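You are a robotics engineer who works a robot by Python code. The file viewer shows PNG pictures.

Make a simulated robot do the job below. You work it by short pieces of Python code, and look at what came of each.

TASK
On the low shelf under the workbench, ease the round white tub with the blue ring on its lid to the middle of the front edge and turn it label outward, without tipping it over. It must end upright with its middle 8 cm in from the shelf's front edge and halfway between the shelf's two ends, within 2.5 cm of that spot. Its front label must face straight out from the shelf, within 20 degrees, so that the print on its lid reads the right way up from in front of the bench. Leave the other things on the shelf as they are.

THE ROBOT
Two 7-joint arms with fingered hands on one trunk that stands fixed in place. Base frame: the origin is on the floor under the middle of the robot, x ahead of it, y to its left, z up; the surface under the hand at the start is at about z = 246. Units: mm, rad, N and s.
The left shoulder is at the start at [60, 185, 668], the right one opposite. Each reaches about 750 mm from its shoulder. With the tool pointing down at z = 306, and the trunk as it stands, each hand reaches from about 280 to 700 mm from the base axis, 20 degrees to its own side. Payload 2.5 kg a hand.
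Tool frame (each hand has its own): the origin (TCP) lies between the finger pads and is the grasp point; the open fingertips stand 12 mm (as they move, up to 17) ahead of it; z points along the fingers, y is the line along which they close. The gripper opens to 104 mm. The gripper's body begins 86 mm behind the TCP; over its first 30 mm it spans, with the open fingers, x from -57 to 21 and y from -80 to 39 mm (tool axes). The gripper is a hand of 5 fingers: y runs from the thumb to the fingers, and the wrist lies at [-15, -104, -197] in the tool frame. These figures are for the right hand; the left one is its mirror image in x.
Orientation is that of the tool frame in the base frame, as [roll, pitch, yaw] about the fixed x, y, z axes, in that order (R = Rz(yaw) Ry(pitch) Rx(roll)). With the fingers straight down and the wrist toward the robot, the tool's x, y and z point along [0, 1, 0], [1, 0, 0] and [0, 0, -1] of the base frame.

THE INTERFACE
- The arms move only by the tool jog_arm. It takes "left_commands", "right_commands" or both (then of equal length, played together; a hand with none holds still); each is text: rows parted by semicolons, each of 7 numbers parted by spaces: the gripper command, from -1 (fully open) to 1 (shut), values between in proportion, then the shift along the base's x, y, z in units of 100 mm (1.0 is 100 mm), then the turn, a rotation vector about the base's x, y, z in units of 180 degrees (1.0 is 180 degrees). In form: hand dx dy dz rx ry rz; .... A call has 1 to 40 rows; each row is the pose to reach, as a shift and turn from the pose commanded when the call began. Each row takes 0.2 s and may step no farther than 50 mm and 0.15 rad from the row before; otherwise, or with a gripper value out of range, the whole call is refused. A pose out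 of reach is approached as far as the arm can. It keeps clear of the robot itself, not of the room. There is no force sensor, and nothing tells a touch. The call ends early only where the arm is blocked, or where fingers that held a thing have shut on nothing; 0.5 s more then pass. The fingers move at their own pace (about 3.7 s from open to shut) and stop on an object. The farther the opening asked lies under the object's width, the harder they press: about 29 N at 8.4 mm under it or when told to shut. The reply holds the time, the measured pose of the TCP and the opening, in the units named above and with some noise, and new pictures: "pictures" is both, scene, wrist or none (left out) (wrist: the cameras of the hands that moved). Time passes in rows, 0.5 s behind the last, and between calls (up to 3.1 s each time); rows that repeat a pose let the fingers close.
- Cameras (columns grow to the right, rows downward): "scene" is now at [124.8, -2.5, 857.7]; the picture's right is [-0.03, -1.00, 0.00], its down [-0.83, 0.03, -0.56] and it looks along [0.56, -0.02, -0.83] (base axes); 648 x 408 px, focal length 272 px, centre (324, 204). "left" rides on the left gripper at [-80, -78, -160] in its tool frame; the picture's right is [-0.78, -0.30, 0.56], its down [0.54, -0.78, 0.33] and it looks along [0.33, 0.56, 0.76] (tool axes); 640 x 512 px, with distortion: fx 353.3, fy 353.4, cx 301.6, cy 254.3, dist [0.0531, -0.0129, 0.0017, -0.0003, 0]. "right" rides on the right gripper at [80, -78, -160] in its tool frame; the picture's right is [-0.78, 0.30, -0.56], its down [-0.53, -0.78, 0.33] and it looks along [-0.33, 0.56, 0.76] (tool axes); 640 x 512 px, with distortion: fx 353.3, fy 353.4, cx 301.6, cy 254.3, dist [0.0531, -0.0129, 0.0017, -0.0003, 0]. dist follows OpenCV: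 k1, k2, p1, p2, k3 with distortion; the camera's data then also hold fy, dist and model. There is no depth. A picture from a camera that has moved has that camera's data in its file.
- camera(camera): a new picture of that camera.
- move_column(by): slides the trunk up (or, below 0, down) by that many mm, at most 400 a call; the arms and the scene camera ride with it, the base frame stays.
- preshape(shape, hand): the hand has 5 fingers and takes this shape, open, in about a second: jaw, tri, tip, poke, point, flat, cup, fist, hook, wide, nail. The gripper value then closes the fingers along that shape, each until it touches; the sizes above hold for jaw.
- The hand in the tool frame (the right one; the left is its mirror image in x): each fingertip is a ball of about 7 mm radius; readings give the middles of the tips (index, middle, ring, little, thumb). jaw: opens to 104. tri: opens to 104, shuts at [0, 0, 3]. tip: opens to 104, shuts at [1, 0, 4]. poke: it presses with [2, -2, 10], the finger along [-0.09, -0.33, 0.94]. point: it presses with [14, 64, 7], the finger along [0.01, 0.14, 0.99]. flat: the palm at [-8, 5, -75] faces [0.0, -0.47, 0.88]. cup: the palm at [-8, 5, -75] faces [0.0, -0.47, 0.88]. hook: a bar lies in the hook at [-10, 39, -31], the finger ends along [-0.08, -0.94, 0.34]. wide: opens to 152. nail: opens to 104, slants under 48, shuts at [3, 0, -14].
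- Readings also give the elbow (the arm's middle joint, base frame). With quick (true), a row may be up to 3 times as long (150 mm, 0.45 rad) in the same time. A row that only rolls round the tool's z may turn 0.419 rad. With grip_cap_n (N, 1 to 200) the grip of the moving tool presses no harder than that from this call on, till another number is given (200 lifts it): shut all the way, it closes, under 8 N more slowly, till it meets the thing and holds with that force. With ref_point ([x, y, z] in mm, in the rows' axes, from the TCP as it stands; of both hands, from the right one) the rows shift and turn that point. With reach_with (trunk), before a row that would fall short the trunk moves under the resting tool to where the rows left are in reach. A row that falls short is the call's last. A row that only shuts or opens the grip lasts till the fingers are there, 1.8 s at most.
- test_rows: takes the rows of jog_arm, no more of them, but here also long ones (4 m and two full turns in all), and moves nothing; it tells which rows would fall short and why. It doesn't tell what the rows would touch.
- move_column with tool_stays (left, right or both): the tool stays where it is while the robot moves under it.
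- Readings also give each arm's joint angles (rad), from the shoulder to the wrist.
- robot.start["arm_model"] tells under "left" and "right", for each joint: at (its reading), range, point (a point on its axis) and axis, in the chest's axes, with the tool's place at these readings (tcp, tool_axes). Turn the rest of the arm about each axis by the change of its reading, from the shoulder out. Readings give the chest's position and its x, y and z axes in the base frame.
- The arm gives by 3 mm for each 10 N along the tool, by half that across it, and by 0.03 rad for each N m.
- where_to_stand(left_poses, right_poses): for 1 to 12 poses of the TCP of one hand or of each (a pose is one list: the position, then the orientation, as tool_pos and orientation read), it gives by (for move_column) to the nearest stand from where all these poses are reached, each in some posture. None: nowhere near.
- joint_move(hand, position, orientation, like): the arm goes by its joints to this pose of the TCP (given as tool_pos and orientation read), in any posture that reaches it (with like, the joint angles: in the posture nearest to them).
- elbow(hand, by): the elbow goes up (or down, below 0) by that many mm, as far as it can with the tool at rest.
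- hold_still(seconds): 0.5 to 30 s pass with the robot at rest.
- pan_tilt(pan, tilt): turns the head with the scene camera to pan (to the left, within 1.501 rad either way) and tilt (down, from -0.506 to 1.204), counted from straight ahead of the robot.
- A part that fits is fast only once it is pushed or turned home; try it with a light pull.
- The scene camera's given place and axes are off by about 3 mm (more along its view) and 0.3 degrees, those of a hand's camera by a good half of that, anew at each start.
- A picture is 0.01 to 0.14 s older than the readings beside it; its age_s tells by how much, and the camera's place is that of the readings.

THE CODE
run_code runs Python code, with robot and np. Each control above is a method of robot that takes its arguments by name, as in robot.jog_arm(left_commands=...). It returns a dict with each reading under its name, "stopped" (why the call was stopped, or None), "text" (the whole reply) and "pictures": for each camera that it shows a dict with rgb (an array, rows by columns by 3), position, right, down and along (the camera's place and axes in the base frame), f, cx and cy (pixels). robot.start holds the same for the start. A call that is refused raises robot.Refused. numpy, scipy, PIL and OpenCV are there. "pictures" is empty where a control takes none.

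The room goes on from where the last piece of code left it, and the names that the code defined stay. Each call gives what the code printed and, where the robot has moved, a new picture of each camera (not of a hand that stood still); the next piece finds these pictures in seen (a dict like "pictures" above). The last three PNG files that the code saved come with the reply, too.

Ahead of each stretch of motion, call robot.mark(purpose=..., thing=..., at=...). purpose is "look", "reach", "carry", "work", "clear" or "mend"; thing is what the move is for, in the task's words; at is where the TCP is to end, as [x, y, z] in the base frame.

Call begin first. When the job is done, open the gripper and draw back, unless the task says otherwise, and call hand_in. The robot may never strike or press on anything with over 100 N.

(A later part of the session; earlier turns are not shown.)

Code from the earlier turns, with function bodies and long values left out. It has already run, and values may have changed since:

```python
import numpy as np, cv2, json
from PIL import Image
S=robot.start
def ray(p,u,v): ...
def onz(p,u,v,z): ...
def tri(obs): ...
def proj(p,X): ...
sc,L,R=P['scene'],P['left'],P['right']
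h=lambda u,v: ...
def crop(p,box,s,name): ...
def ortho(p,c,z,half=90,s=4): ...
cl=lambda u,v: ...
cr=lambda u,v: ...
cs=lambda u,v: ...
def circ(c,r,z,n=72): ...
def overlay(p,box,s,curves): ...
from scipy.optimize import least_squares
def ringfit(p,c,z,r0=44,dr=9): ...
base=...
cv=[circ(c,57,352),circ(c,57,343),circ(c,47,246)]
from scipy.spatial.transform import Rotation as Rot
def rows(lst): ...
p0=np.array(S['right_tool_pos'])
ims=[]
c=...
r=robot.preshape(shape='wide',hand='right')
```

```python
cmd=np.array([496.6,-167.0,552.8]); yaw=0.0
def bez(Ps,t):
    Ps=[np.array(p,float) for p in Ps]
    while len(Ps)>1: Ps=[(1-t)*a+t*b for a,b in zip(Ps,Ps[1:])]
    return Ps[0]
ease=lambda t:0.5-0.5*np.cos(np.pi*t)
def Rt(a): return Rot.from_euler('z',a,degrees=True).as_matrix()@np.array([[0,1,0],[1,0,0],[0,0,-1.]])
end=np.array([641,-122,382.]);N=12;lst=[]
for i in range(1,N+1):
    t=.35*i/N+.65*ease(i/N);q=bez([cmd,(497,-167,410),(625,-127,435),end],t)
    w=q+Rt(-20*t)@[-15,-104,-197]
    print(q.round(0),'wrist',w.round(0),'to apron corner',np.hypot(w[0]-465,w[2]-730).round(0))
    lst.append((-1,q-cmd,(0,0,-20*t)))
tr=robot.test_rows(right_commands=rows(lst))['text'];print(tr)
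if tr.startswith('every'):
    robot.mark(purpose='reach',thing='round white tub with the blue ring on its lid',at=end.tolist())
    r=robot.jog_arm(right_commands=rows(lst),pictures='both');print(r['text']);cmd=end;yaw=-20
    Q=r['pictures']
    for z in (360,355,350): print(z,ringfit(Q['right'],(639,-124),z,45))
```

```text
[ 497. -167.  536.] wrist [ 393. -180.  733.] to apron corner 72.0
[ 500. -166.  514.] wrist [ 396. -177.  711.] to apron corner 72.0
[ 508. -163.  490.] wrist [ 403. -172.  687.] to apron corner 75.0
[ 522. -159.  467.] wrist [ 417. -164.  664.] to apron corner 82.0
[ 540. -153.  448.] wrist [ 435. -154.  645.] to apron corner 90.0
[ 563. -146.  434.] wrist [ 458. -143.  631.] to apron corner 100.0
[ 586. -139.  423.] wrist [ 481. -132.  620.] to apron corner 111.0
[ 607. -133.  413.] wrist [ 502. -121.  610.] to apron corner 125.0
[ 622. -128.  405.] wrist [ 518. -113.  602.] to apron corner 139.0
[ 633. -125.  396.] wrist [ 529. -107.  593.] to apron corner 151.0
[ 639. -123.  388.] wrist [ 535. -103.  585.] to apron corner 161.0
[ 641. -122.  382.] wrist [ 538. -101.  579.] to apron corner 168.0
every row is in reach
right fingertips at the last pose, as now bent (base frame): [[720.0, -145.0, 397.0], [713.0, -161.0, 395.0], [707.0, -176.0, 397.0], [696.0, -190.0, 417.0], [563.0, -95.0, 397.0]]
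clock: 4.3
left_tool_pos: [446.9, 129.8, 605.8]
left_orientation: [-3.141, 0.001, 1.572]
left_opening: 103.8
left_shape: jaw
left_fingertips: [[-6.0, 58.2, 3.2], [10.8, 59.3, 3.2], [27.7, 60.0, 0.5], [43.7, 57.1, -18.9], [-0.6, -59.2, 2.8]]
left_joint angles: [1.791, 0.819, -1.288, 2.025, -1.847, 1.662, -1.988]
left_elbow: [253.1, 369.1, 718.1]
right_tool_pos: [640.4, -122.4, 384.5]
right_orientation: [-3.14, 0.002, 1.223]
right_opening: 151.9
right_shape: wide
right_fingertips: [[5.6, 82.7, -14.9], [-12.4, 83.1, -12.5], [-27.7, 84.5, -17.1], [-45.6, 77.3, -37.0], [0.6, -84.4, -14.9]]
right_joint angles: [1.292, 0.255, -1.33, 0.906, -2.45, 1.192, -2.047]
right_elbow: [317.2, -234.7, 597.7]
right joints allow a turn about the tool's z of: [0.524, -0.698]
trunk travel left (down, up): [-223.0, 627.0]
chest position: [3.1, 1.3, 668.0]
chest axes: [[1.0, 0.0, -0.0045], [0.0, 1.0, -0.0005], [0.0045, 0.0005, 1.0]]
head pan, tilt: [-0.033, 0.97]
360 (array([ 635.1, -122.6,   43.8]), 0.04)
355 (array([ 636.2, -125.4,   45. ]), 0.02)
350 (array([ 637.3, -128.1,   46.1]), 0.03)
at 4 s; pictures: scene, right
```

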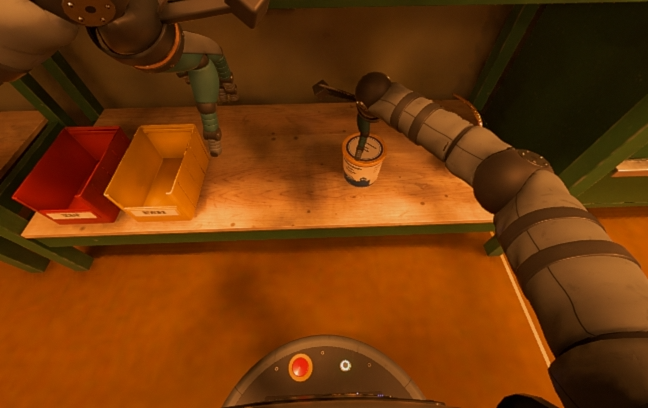

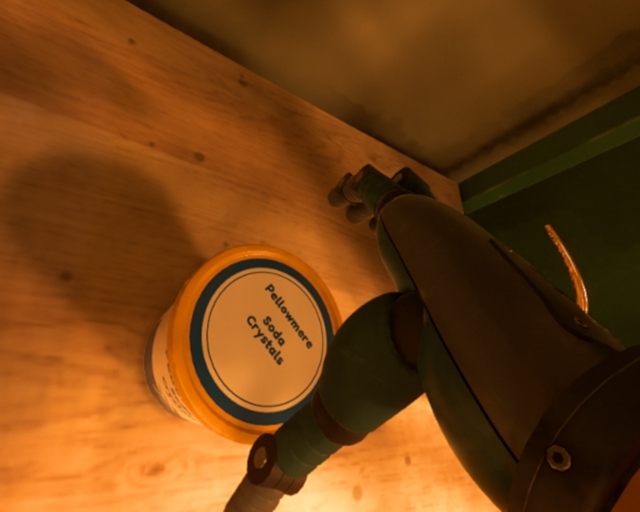

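```python
end=np.array([639.5,-120.5,336.])
lst=[(g,(end-cmd)*t,(0,0,0)) for g,t in [(-1,.2),(-1,.5),(-.95,.8),(-.88,1)]]+[(-.2,end-cmd,(0,0,0))]
robot.mark(purpose='reach',thing='round white tub with the blue ring on its lid',at=end.tolist())
r=robot.jog_arm(right_commands=rows(lst),grip_cap_n=22,pictures='both');cmd=end
def show(r): print('\n'.join(l for l in r['text'].split('\n') if not l.startswith(('left_','chest axes','head','trunk'))))
show(r)
Q=r['pictures'];print(ringfit(Q['right'],(637,-125),355,45))
```

```text
clock: 6.5
right_tool_pos: [640.3, -119.3, 339.8]
right_orientation: [3.14, 0.001, 1.221]
right_opening: 127.2
right_shape: wide
right_fingertips: [[5.9, 65.7, -3.8], [-11.2, 66.8, -3.2], [-27.5, 66.5, -3.8], [-42.6, 63.8, -24.1], [0.6, -58.9, 0.7]]
right_joint angles: [1.225, 0.208, -1.365, 0.806, -2.489, 1.082, -2.016]
right_elbow: [315.6, -221.7, 580.8]
right joints allow a turn about the tool's z of: [0.349, -0.524]
chest position: [2.7, 0.2, 668.1]
(array([ 641.1, -126.7,   45.4]), 0.29)
at 6 s; pictures: scene, right
```

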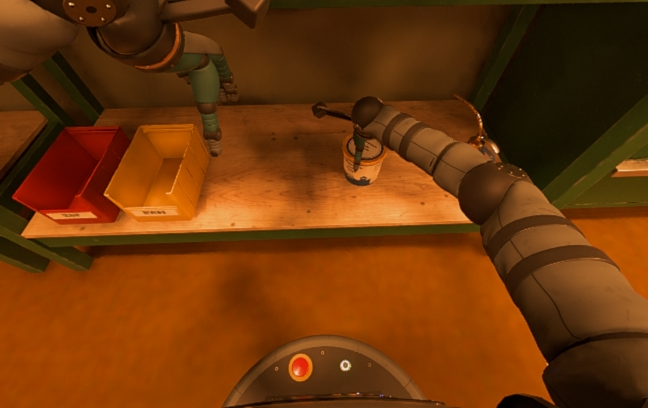

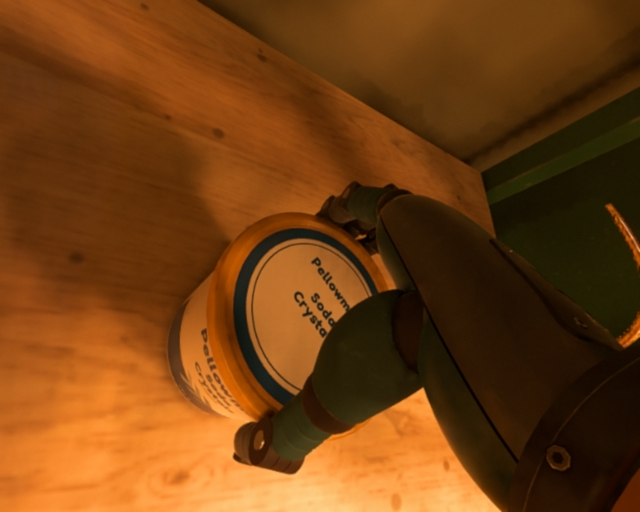

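```python
r=robot.camera(camera='right');show(r);R2=r['pictures']['right']
s2=robot.camera(camera='scene')['pictures']['scene']
for z in (360,355,350):print(z,ringfit(R2,(640,-126),z,45),ringfit(s2,(643,-125),z,45))
c=ringfit(R2,(640,-126),355,45)[0][:2]
cv=[circ(c,57,356),circ(c,57,346),circ(c,48,246)]
c2=c+[4.5,1]
Image.fromarray(np.hstack([overlay(s2,(314,110,414,210),9,[circ(c2,57,356),circ(c2,47,246)]),overlay(R2,(140,175,440,475),3,cv)])).save('o2.png')
```

```text
taken
360 (array([ 639.5, -122.9,   43.7]), 0.27) (array([ 640.1, -124.4,   45. ]), 0.5)
355 (array([ 641.1, -126.6,   45.3]), 0.26) (array([ 645.3, -125.6,   45.4]), 0.48)
350 (array([ 642.7, -130.3,   47. ]), 0.24) (array([ 650.4, -126.8,   45.9]), 0.5)
at 6 s; pictures: o2.png
```

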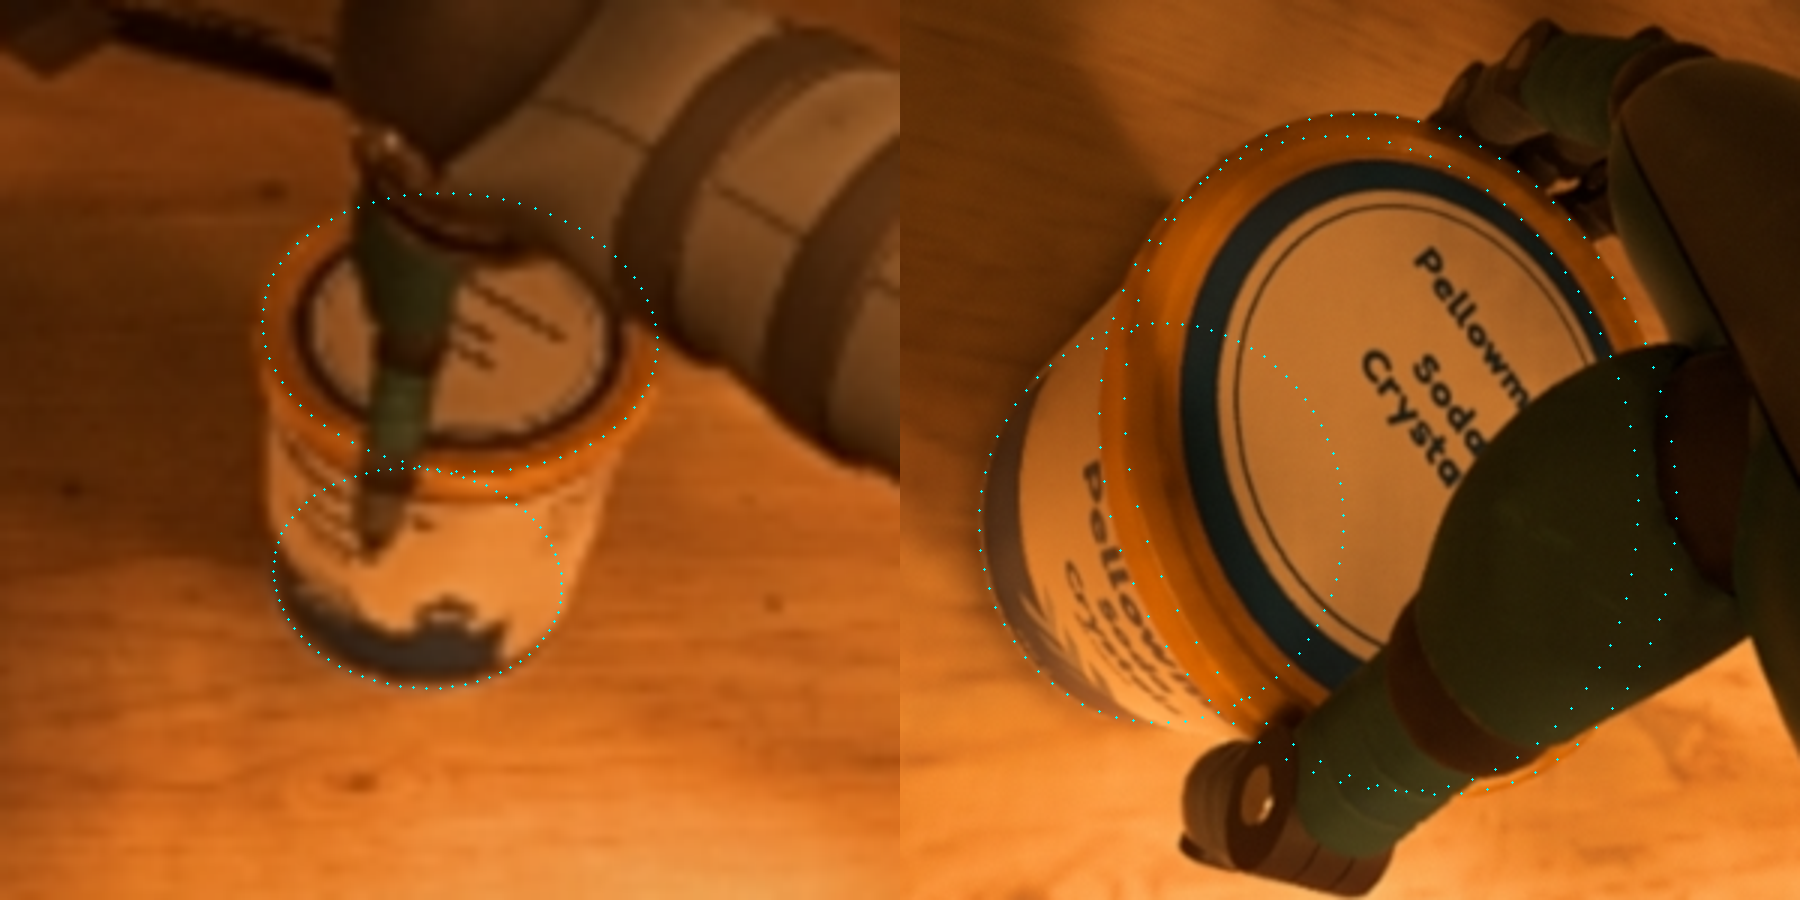

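```python
tub=np.array([643,-126.]);goal=np.array([554,98.]);off=cmd[:2]+[.5,.5]-tub
N=18;lst=[]
for i in range(1,N+1):
    t=.2*i/N+.8*ease(i/N);a=45.3*t
    c=tub+(goal-tub)*t;o=Rot.from_euler('z',a,degrees=True).as_matrix()[:2,:2]@off
    d=np.r_[c+o-(tub+off),min(2.0,1.0*i)]
    lst.append((-.2,d,(0,0,a)))
end=cmd+lst[-1][1]
tr=robot.test_rows(right_commands=rows(lst))['text'];print(tr,end)
if tr.startswith('every'):
    robot.mark(purpose='work',thing='round white tub with the blue ring on its lid',at=end.round(1).tolist())
    r=robot.jog_arm(right_commands=rows(lst),pictures='both');show(r);cmd=end;yaw+=45.3
    R3=r['pictures']['right'];s3=r['pictures']['scene'];L3=robot.camera(camera='left')['pictures']['left']
    for z in (360,355):print(z,[ringfit(p,goal,z,45) for p in (s3,L3,R3)])
    Image.fromarray(L3['rgb']).save('l.png')
    c=ringfit(R3,goal,355,45)[0][:2]
    Image.fromarray(np.hstack([overlay(R3,(140,175,440,475),3,[circ(c,57,356),circ(c,48,246)]),ortho(R3,goal,355,90,5)])).save('o2.png')
```

```text
every row is in reach
right fingertips at the last pose, as now bent (base frame): [[604.0, 133.0, 343.0], [612.0, 118.0, 342.0], [619.0, 103.0, 343.0], [623.0, 88.0, 363.0], [494.0, 74.0, 339.0]] [547.12501905  99.5879698  338.        ]
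clock: 10.5
right_tool_pos: [548.9, 97.6, 341.5]
right_orientation: [3.13, 0.002, 2.005]
right_opening: 117.5
right_shape: wide
right_fingertips: [[5.7, 65.3, -2.2], [-10.1, 65.6, -1.1], [-28.5, 61.7, -1.6], [-43.0, 60.6, -21.2], [-0.5, -59.4, 0.3]]
right_joint angles: [1.194, 0.019, -1.459, 1.065, -2.396, 0.956, -2.372]
right_elbow: [309.5, -169.0, 568.2]
right joints allow a turn about the tool's z of: [0.698, -0.349]
chest position: [2.4, 0.3, 667.9]
360 [(array([551.3,  93.2,  44.5]), 0.25), (array([548.9, 108.8,  30.3]), 1.39), (array([549.2,  92.5,  44. ]), 0.27)]
355 [(array([555.5,  94.2,  45. ]), 0.26), (array([551.4, 109.5,  30.7]), 1.51), (array([553. ,  90.8,  45.6]), 0.3)]
at 11 s; pictures: scene, right, l.png, o2.png
```

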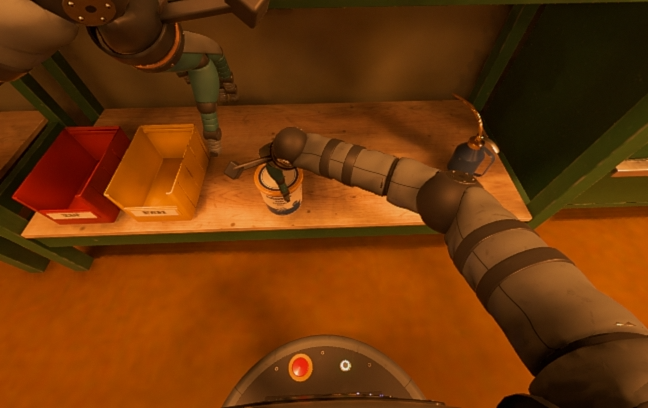

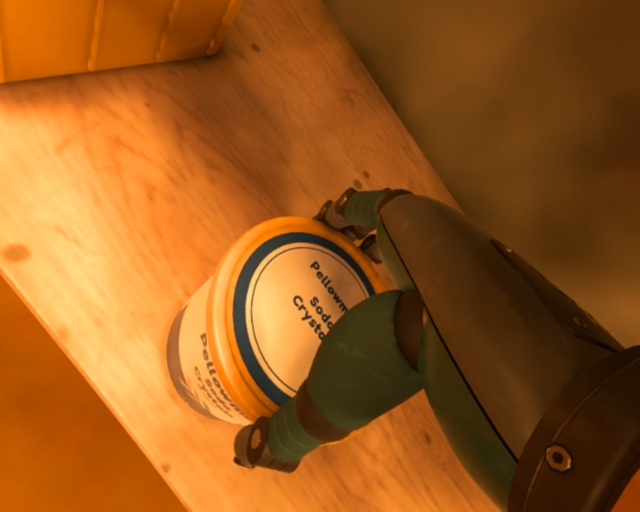

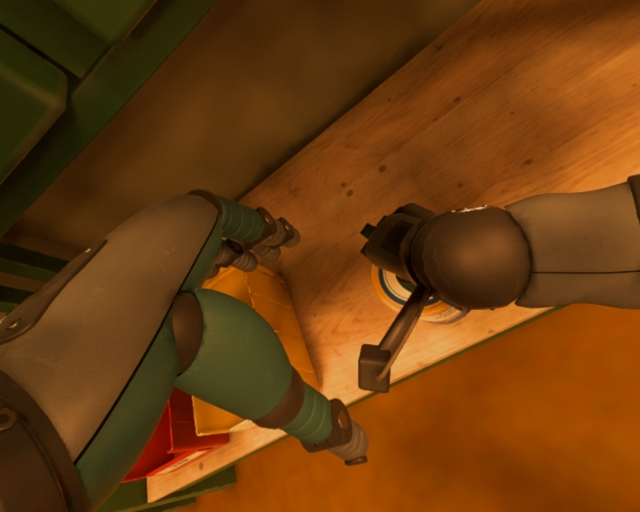

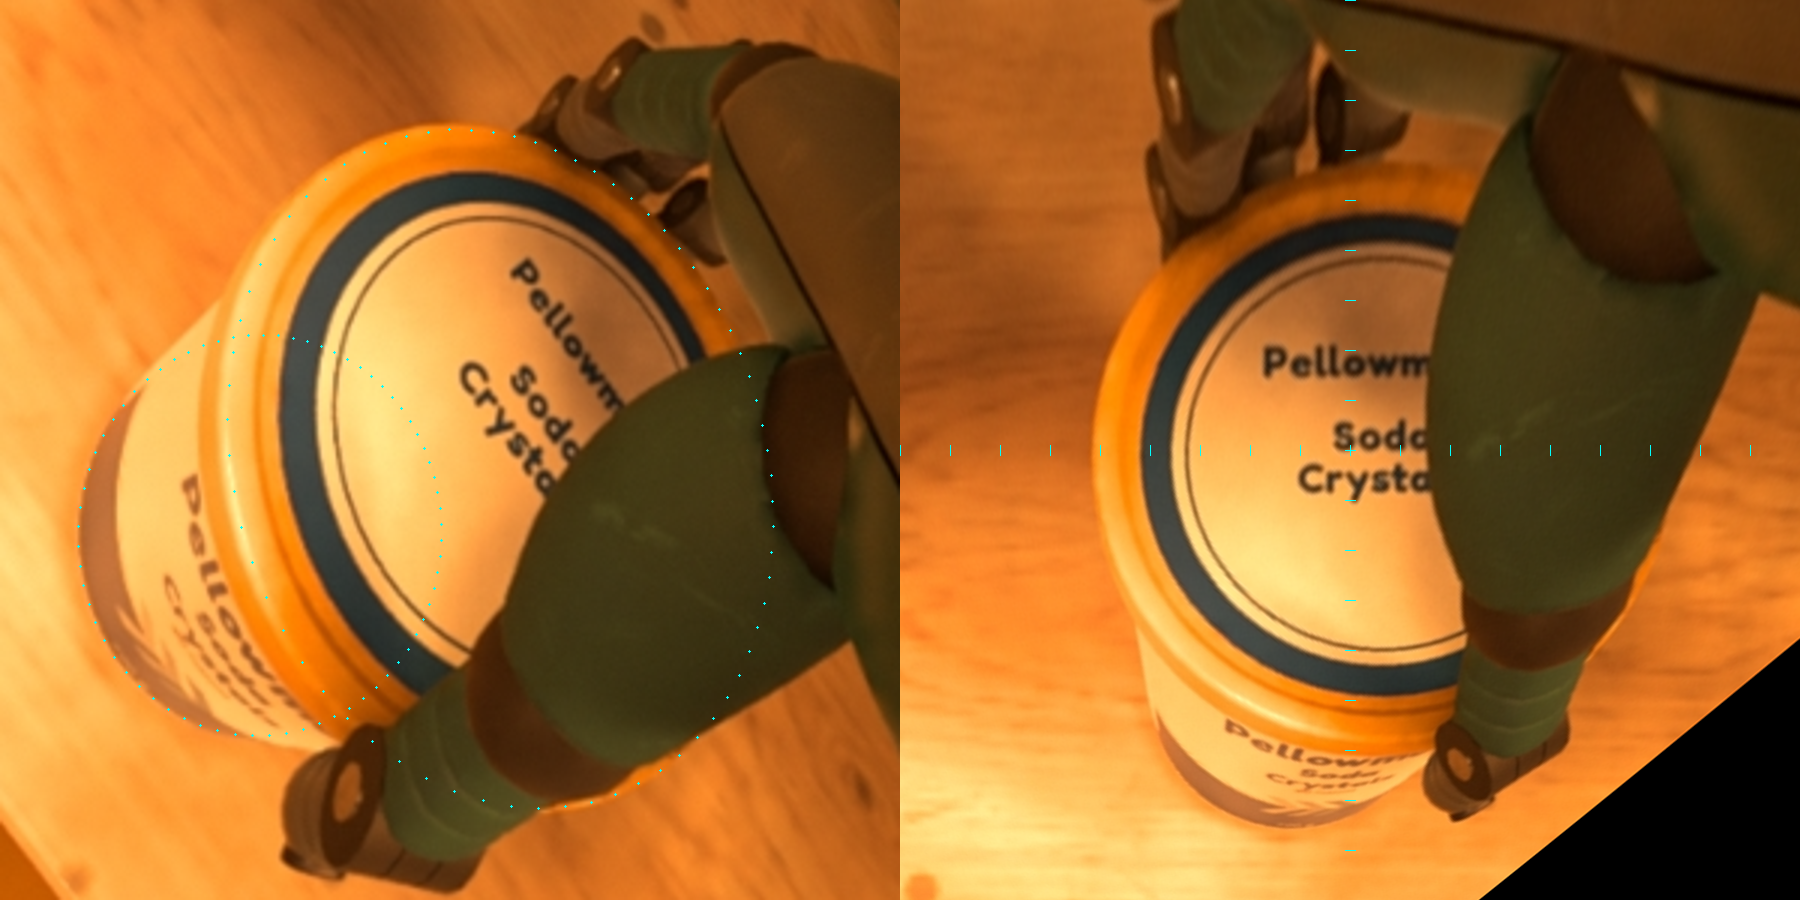

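```python
end=np.array([450,-140,425.])
lst=[(-1,(0,0,0),(0,0,0)),(-1,(0,0,8),(0,0,0)),(-1,(0,0,24),(0,0,0)),(-1,(0,-2,42),(0,0,0))]
a0=cmd+[0,-2,42];N=10
for i in range(1,N+1):
    t=.5*i/N+.5*ease(i/N);q=bez([a0,a0+[-5,-45,28],end+[45,70,0],end],t)
    lst.append((-1,q-cmd,(0,0,-yaw*t)))
tr=robot.test_rows(right_commands=rows(lst))['text'];print(tr)
if tr.startswith('every'):
    robot.mark(purpose='clear',thing='round white tub with the blue ring on its lid',at=end.tolist())
    r=robot.jog_arm(right_commands=rows(lst),pictures='both');show(r);cmd=end;yaw=0
    R4=r['pictures']['right'];s4=r['pictures']['scene'];L4=robot.camera(camera='left')['pictures']['left']
    print([ringfit(p,(554,94),355,45) for p in (s4,L4)])
    Image.fromarray(L4['rgb']).save('l.png')
    Image.fromarray(np.hstack([ortho(p,goal,355,100,3) for p in (s4,L4)])).save('o2.png')
    Image.fromarray(np.vstack([sc['rgb'][80:260],s4['rgb'][80:260]])).resize((1296,720),Image.LANCZOS).save('o3.png')
```

```text
every row is in reach
right fingertips at the last pose, as now bent (base frame): [[515.0, -135.0, 428.0], [515.0, -152.0, 427.0], [512.0, -169.0, 427.0], [510.0, -184.0, 447.0], [390.0, -142.0, 426.0]]
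clock: 15.0
right_tool_pos: [449.8, -141.8, 426.3]
right_orientation: [3.14, -0.002, 1.574]
right_opening: 152.0
right_shape: wide
right_fingertips: [[6.2, 83.1, -13.9], [-10.9, 83.4, -13.7], [-27.1, 84.2, -17.1], [-46.1, 77.6, -38.6], [0.2, -83.9, -14.2]]
right_joint angles: [1.208, 0.911, -1.326, 2.142, -2.388, 1.408, -1.923]
right_elbow: [233.3, -384.2, 607.6]
right joints allow a turn about the tool's z of: [5.236, -0.698]
chest position: [2.6, -0.1, 668.2]
[(array([555.5,  94.1,  45.1]), 0.21), (array([553.7,  94.2,  45.2]), 0.01)]
at 15 s; pictures: scene, right, l.png, o2.png, o3.png
```

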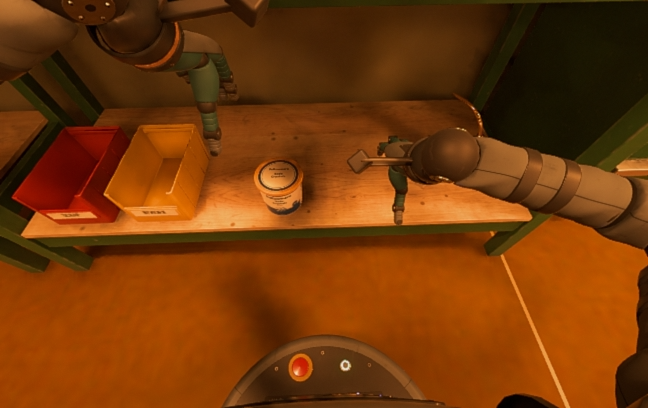

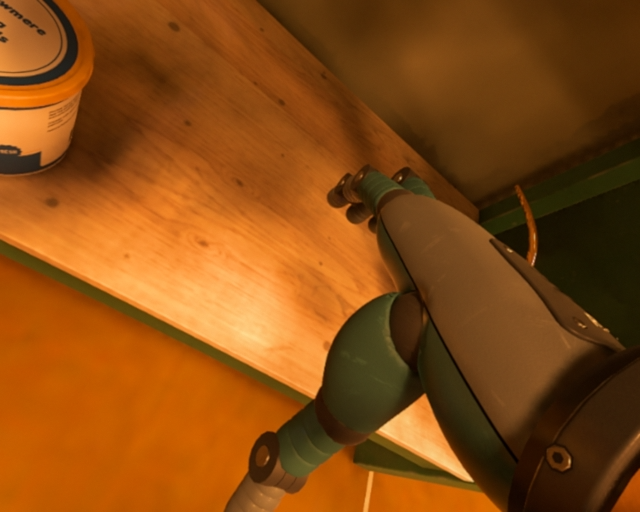

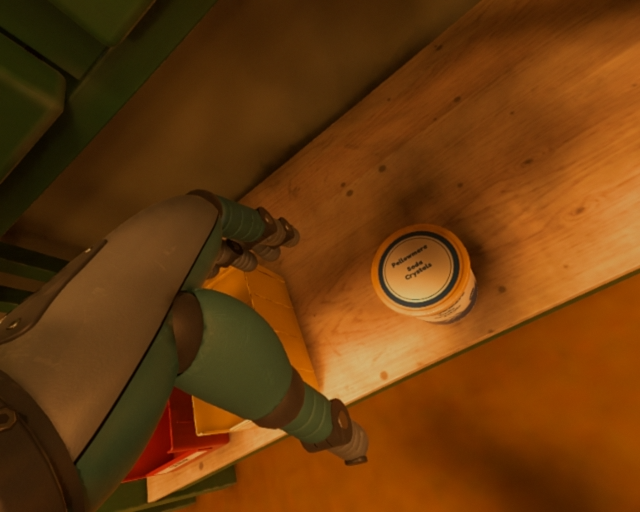

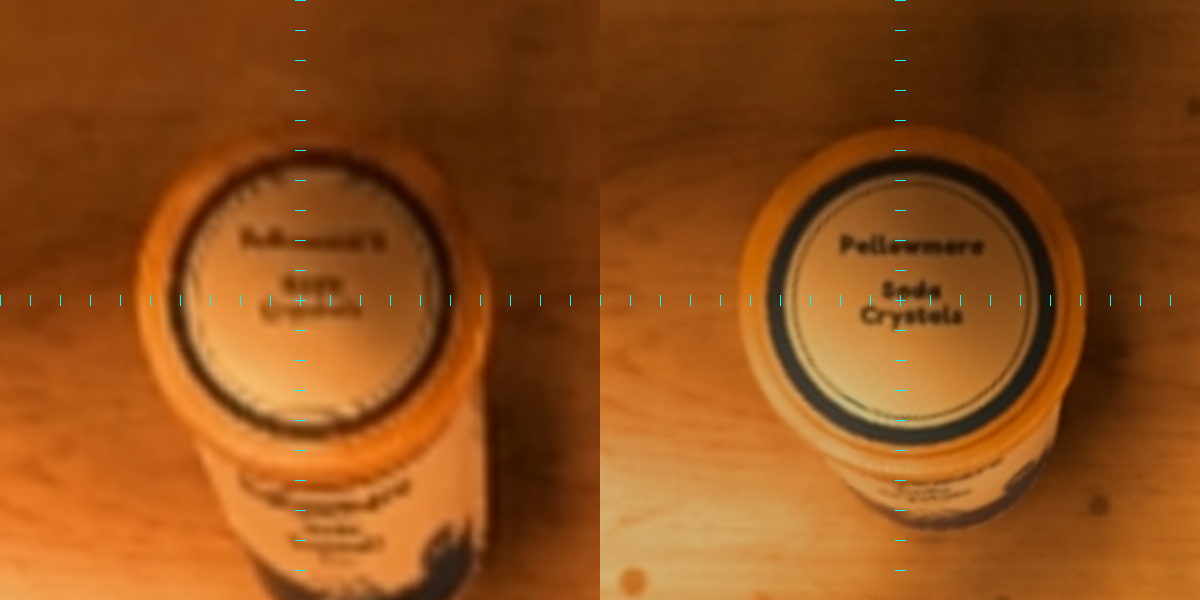

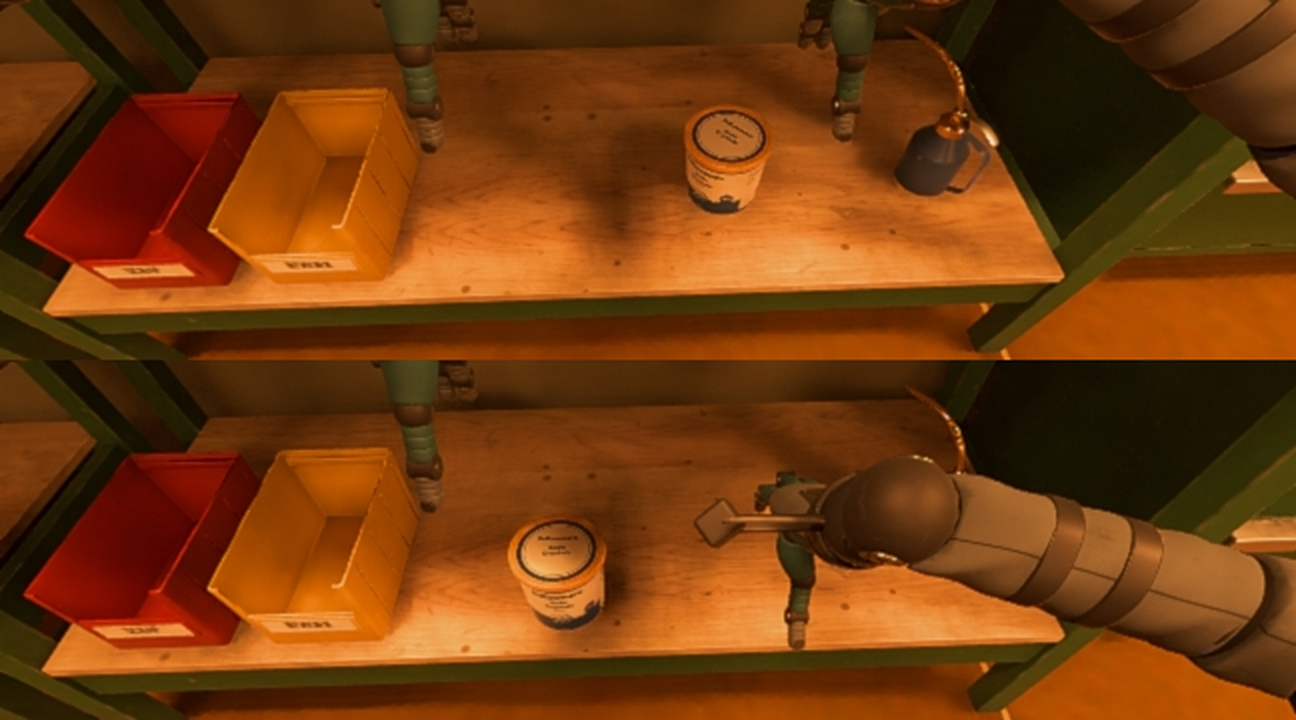

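Request:
hand_in()

```text
Handed in.
```

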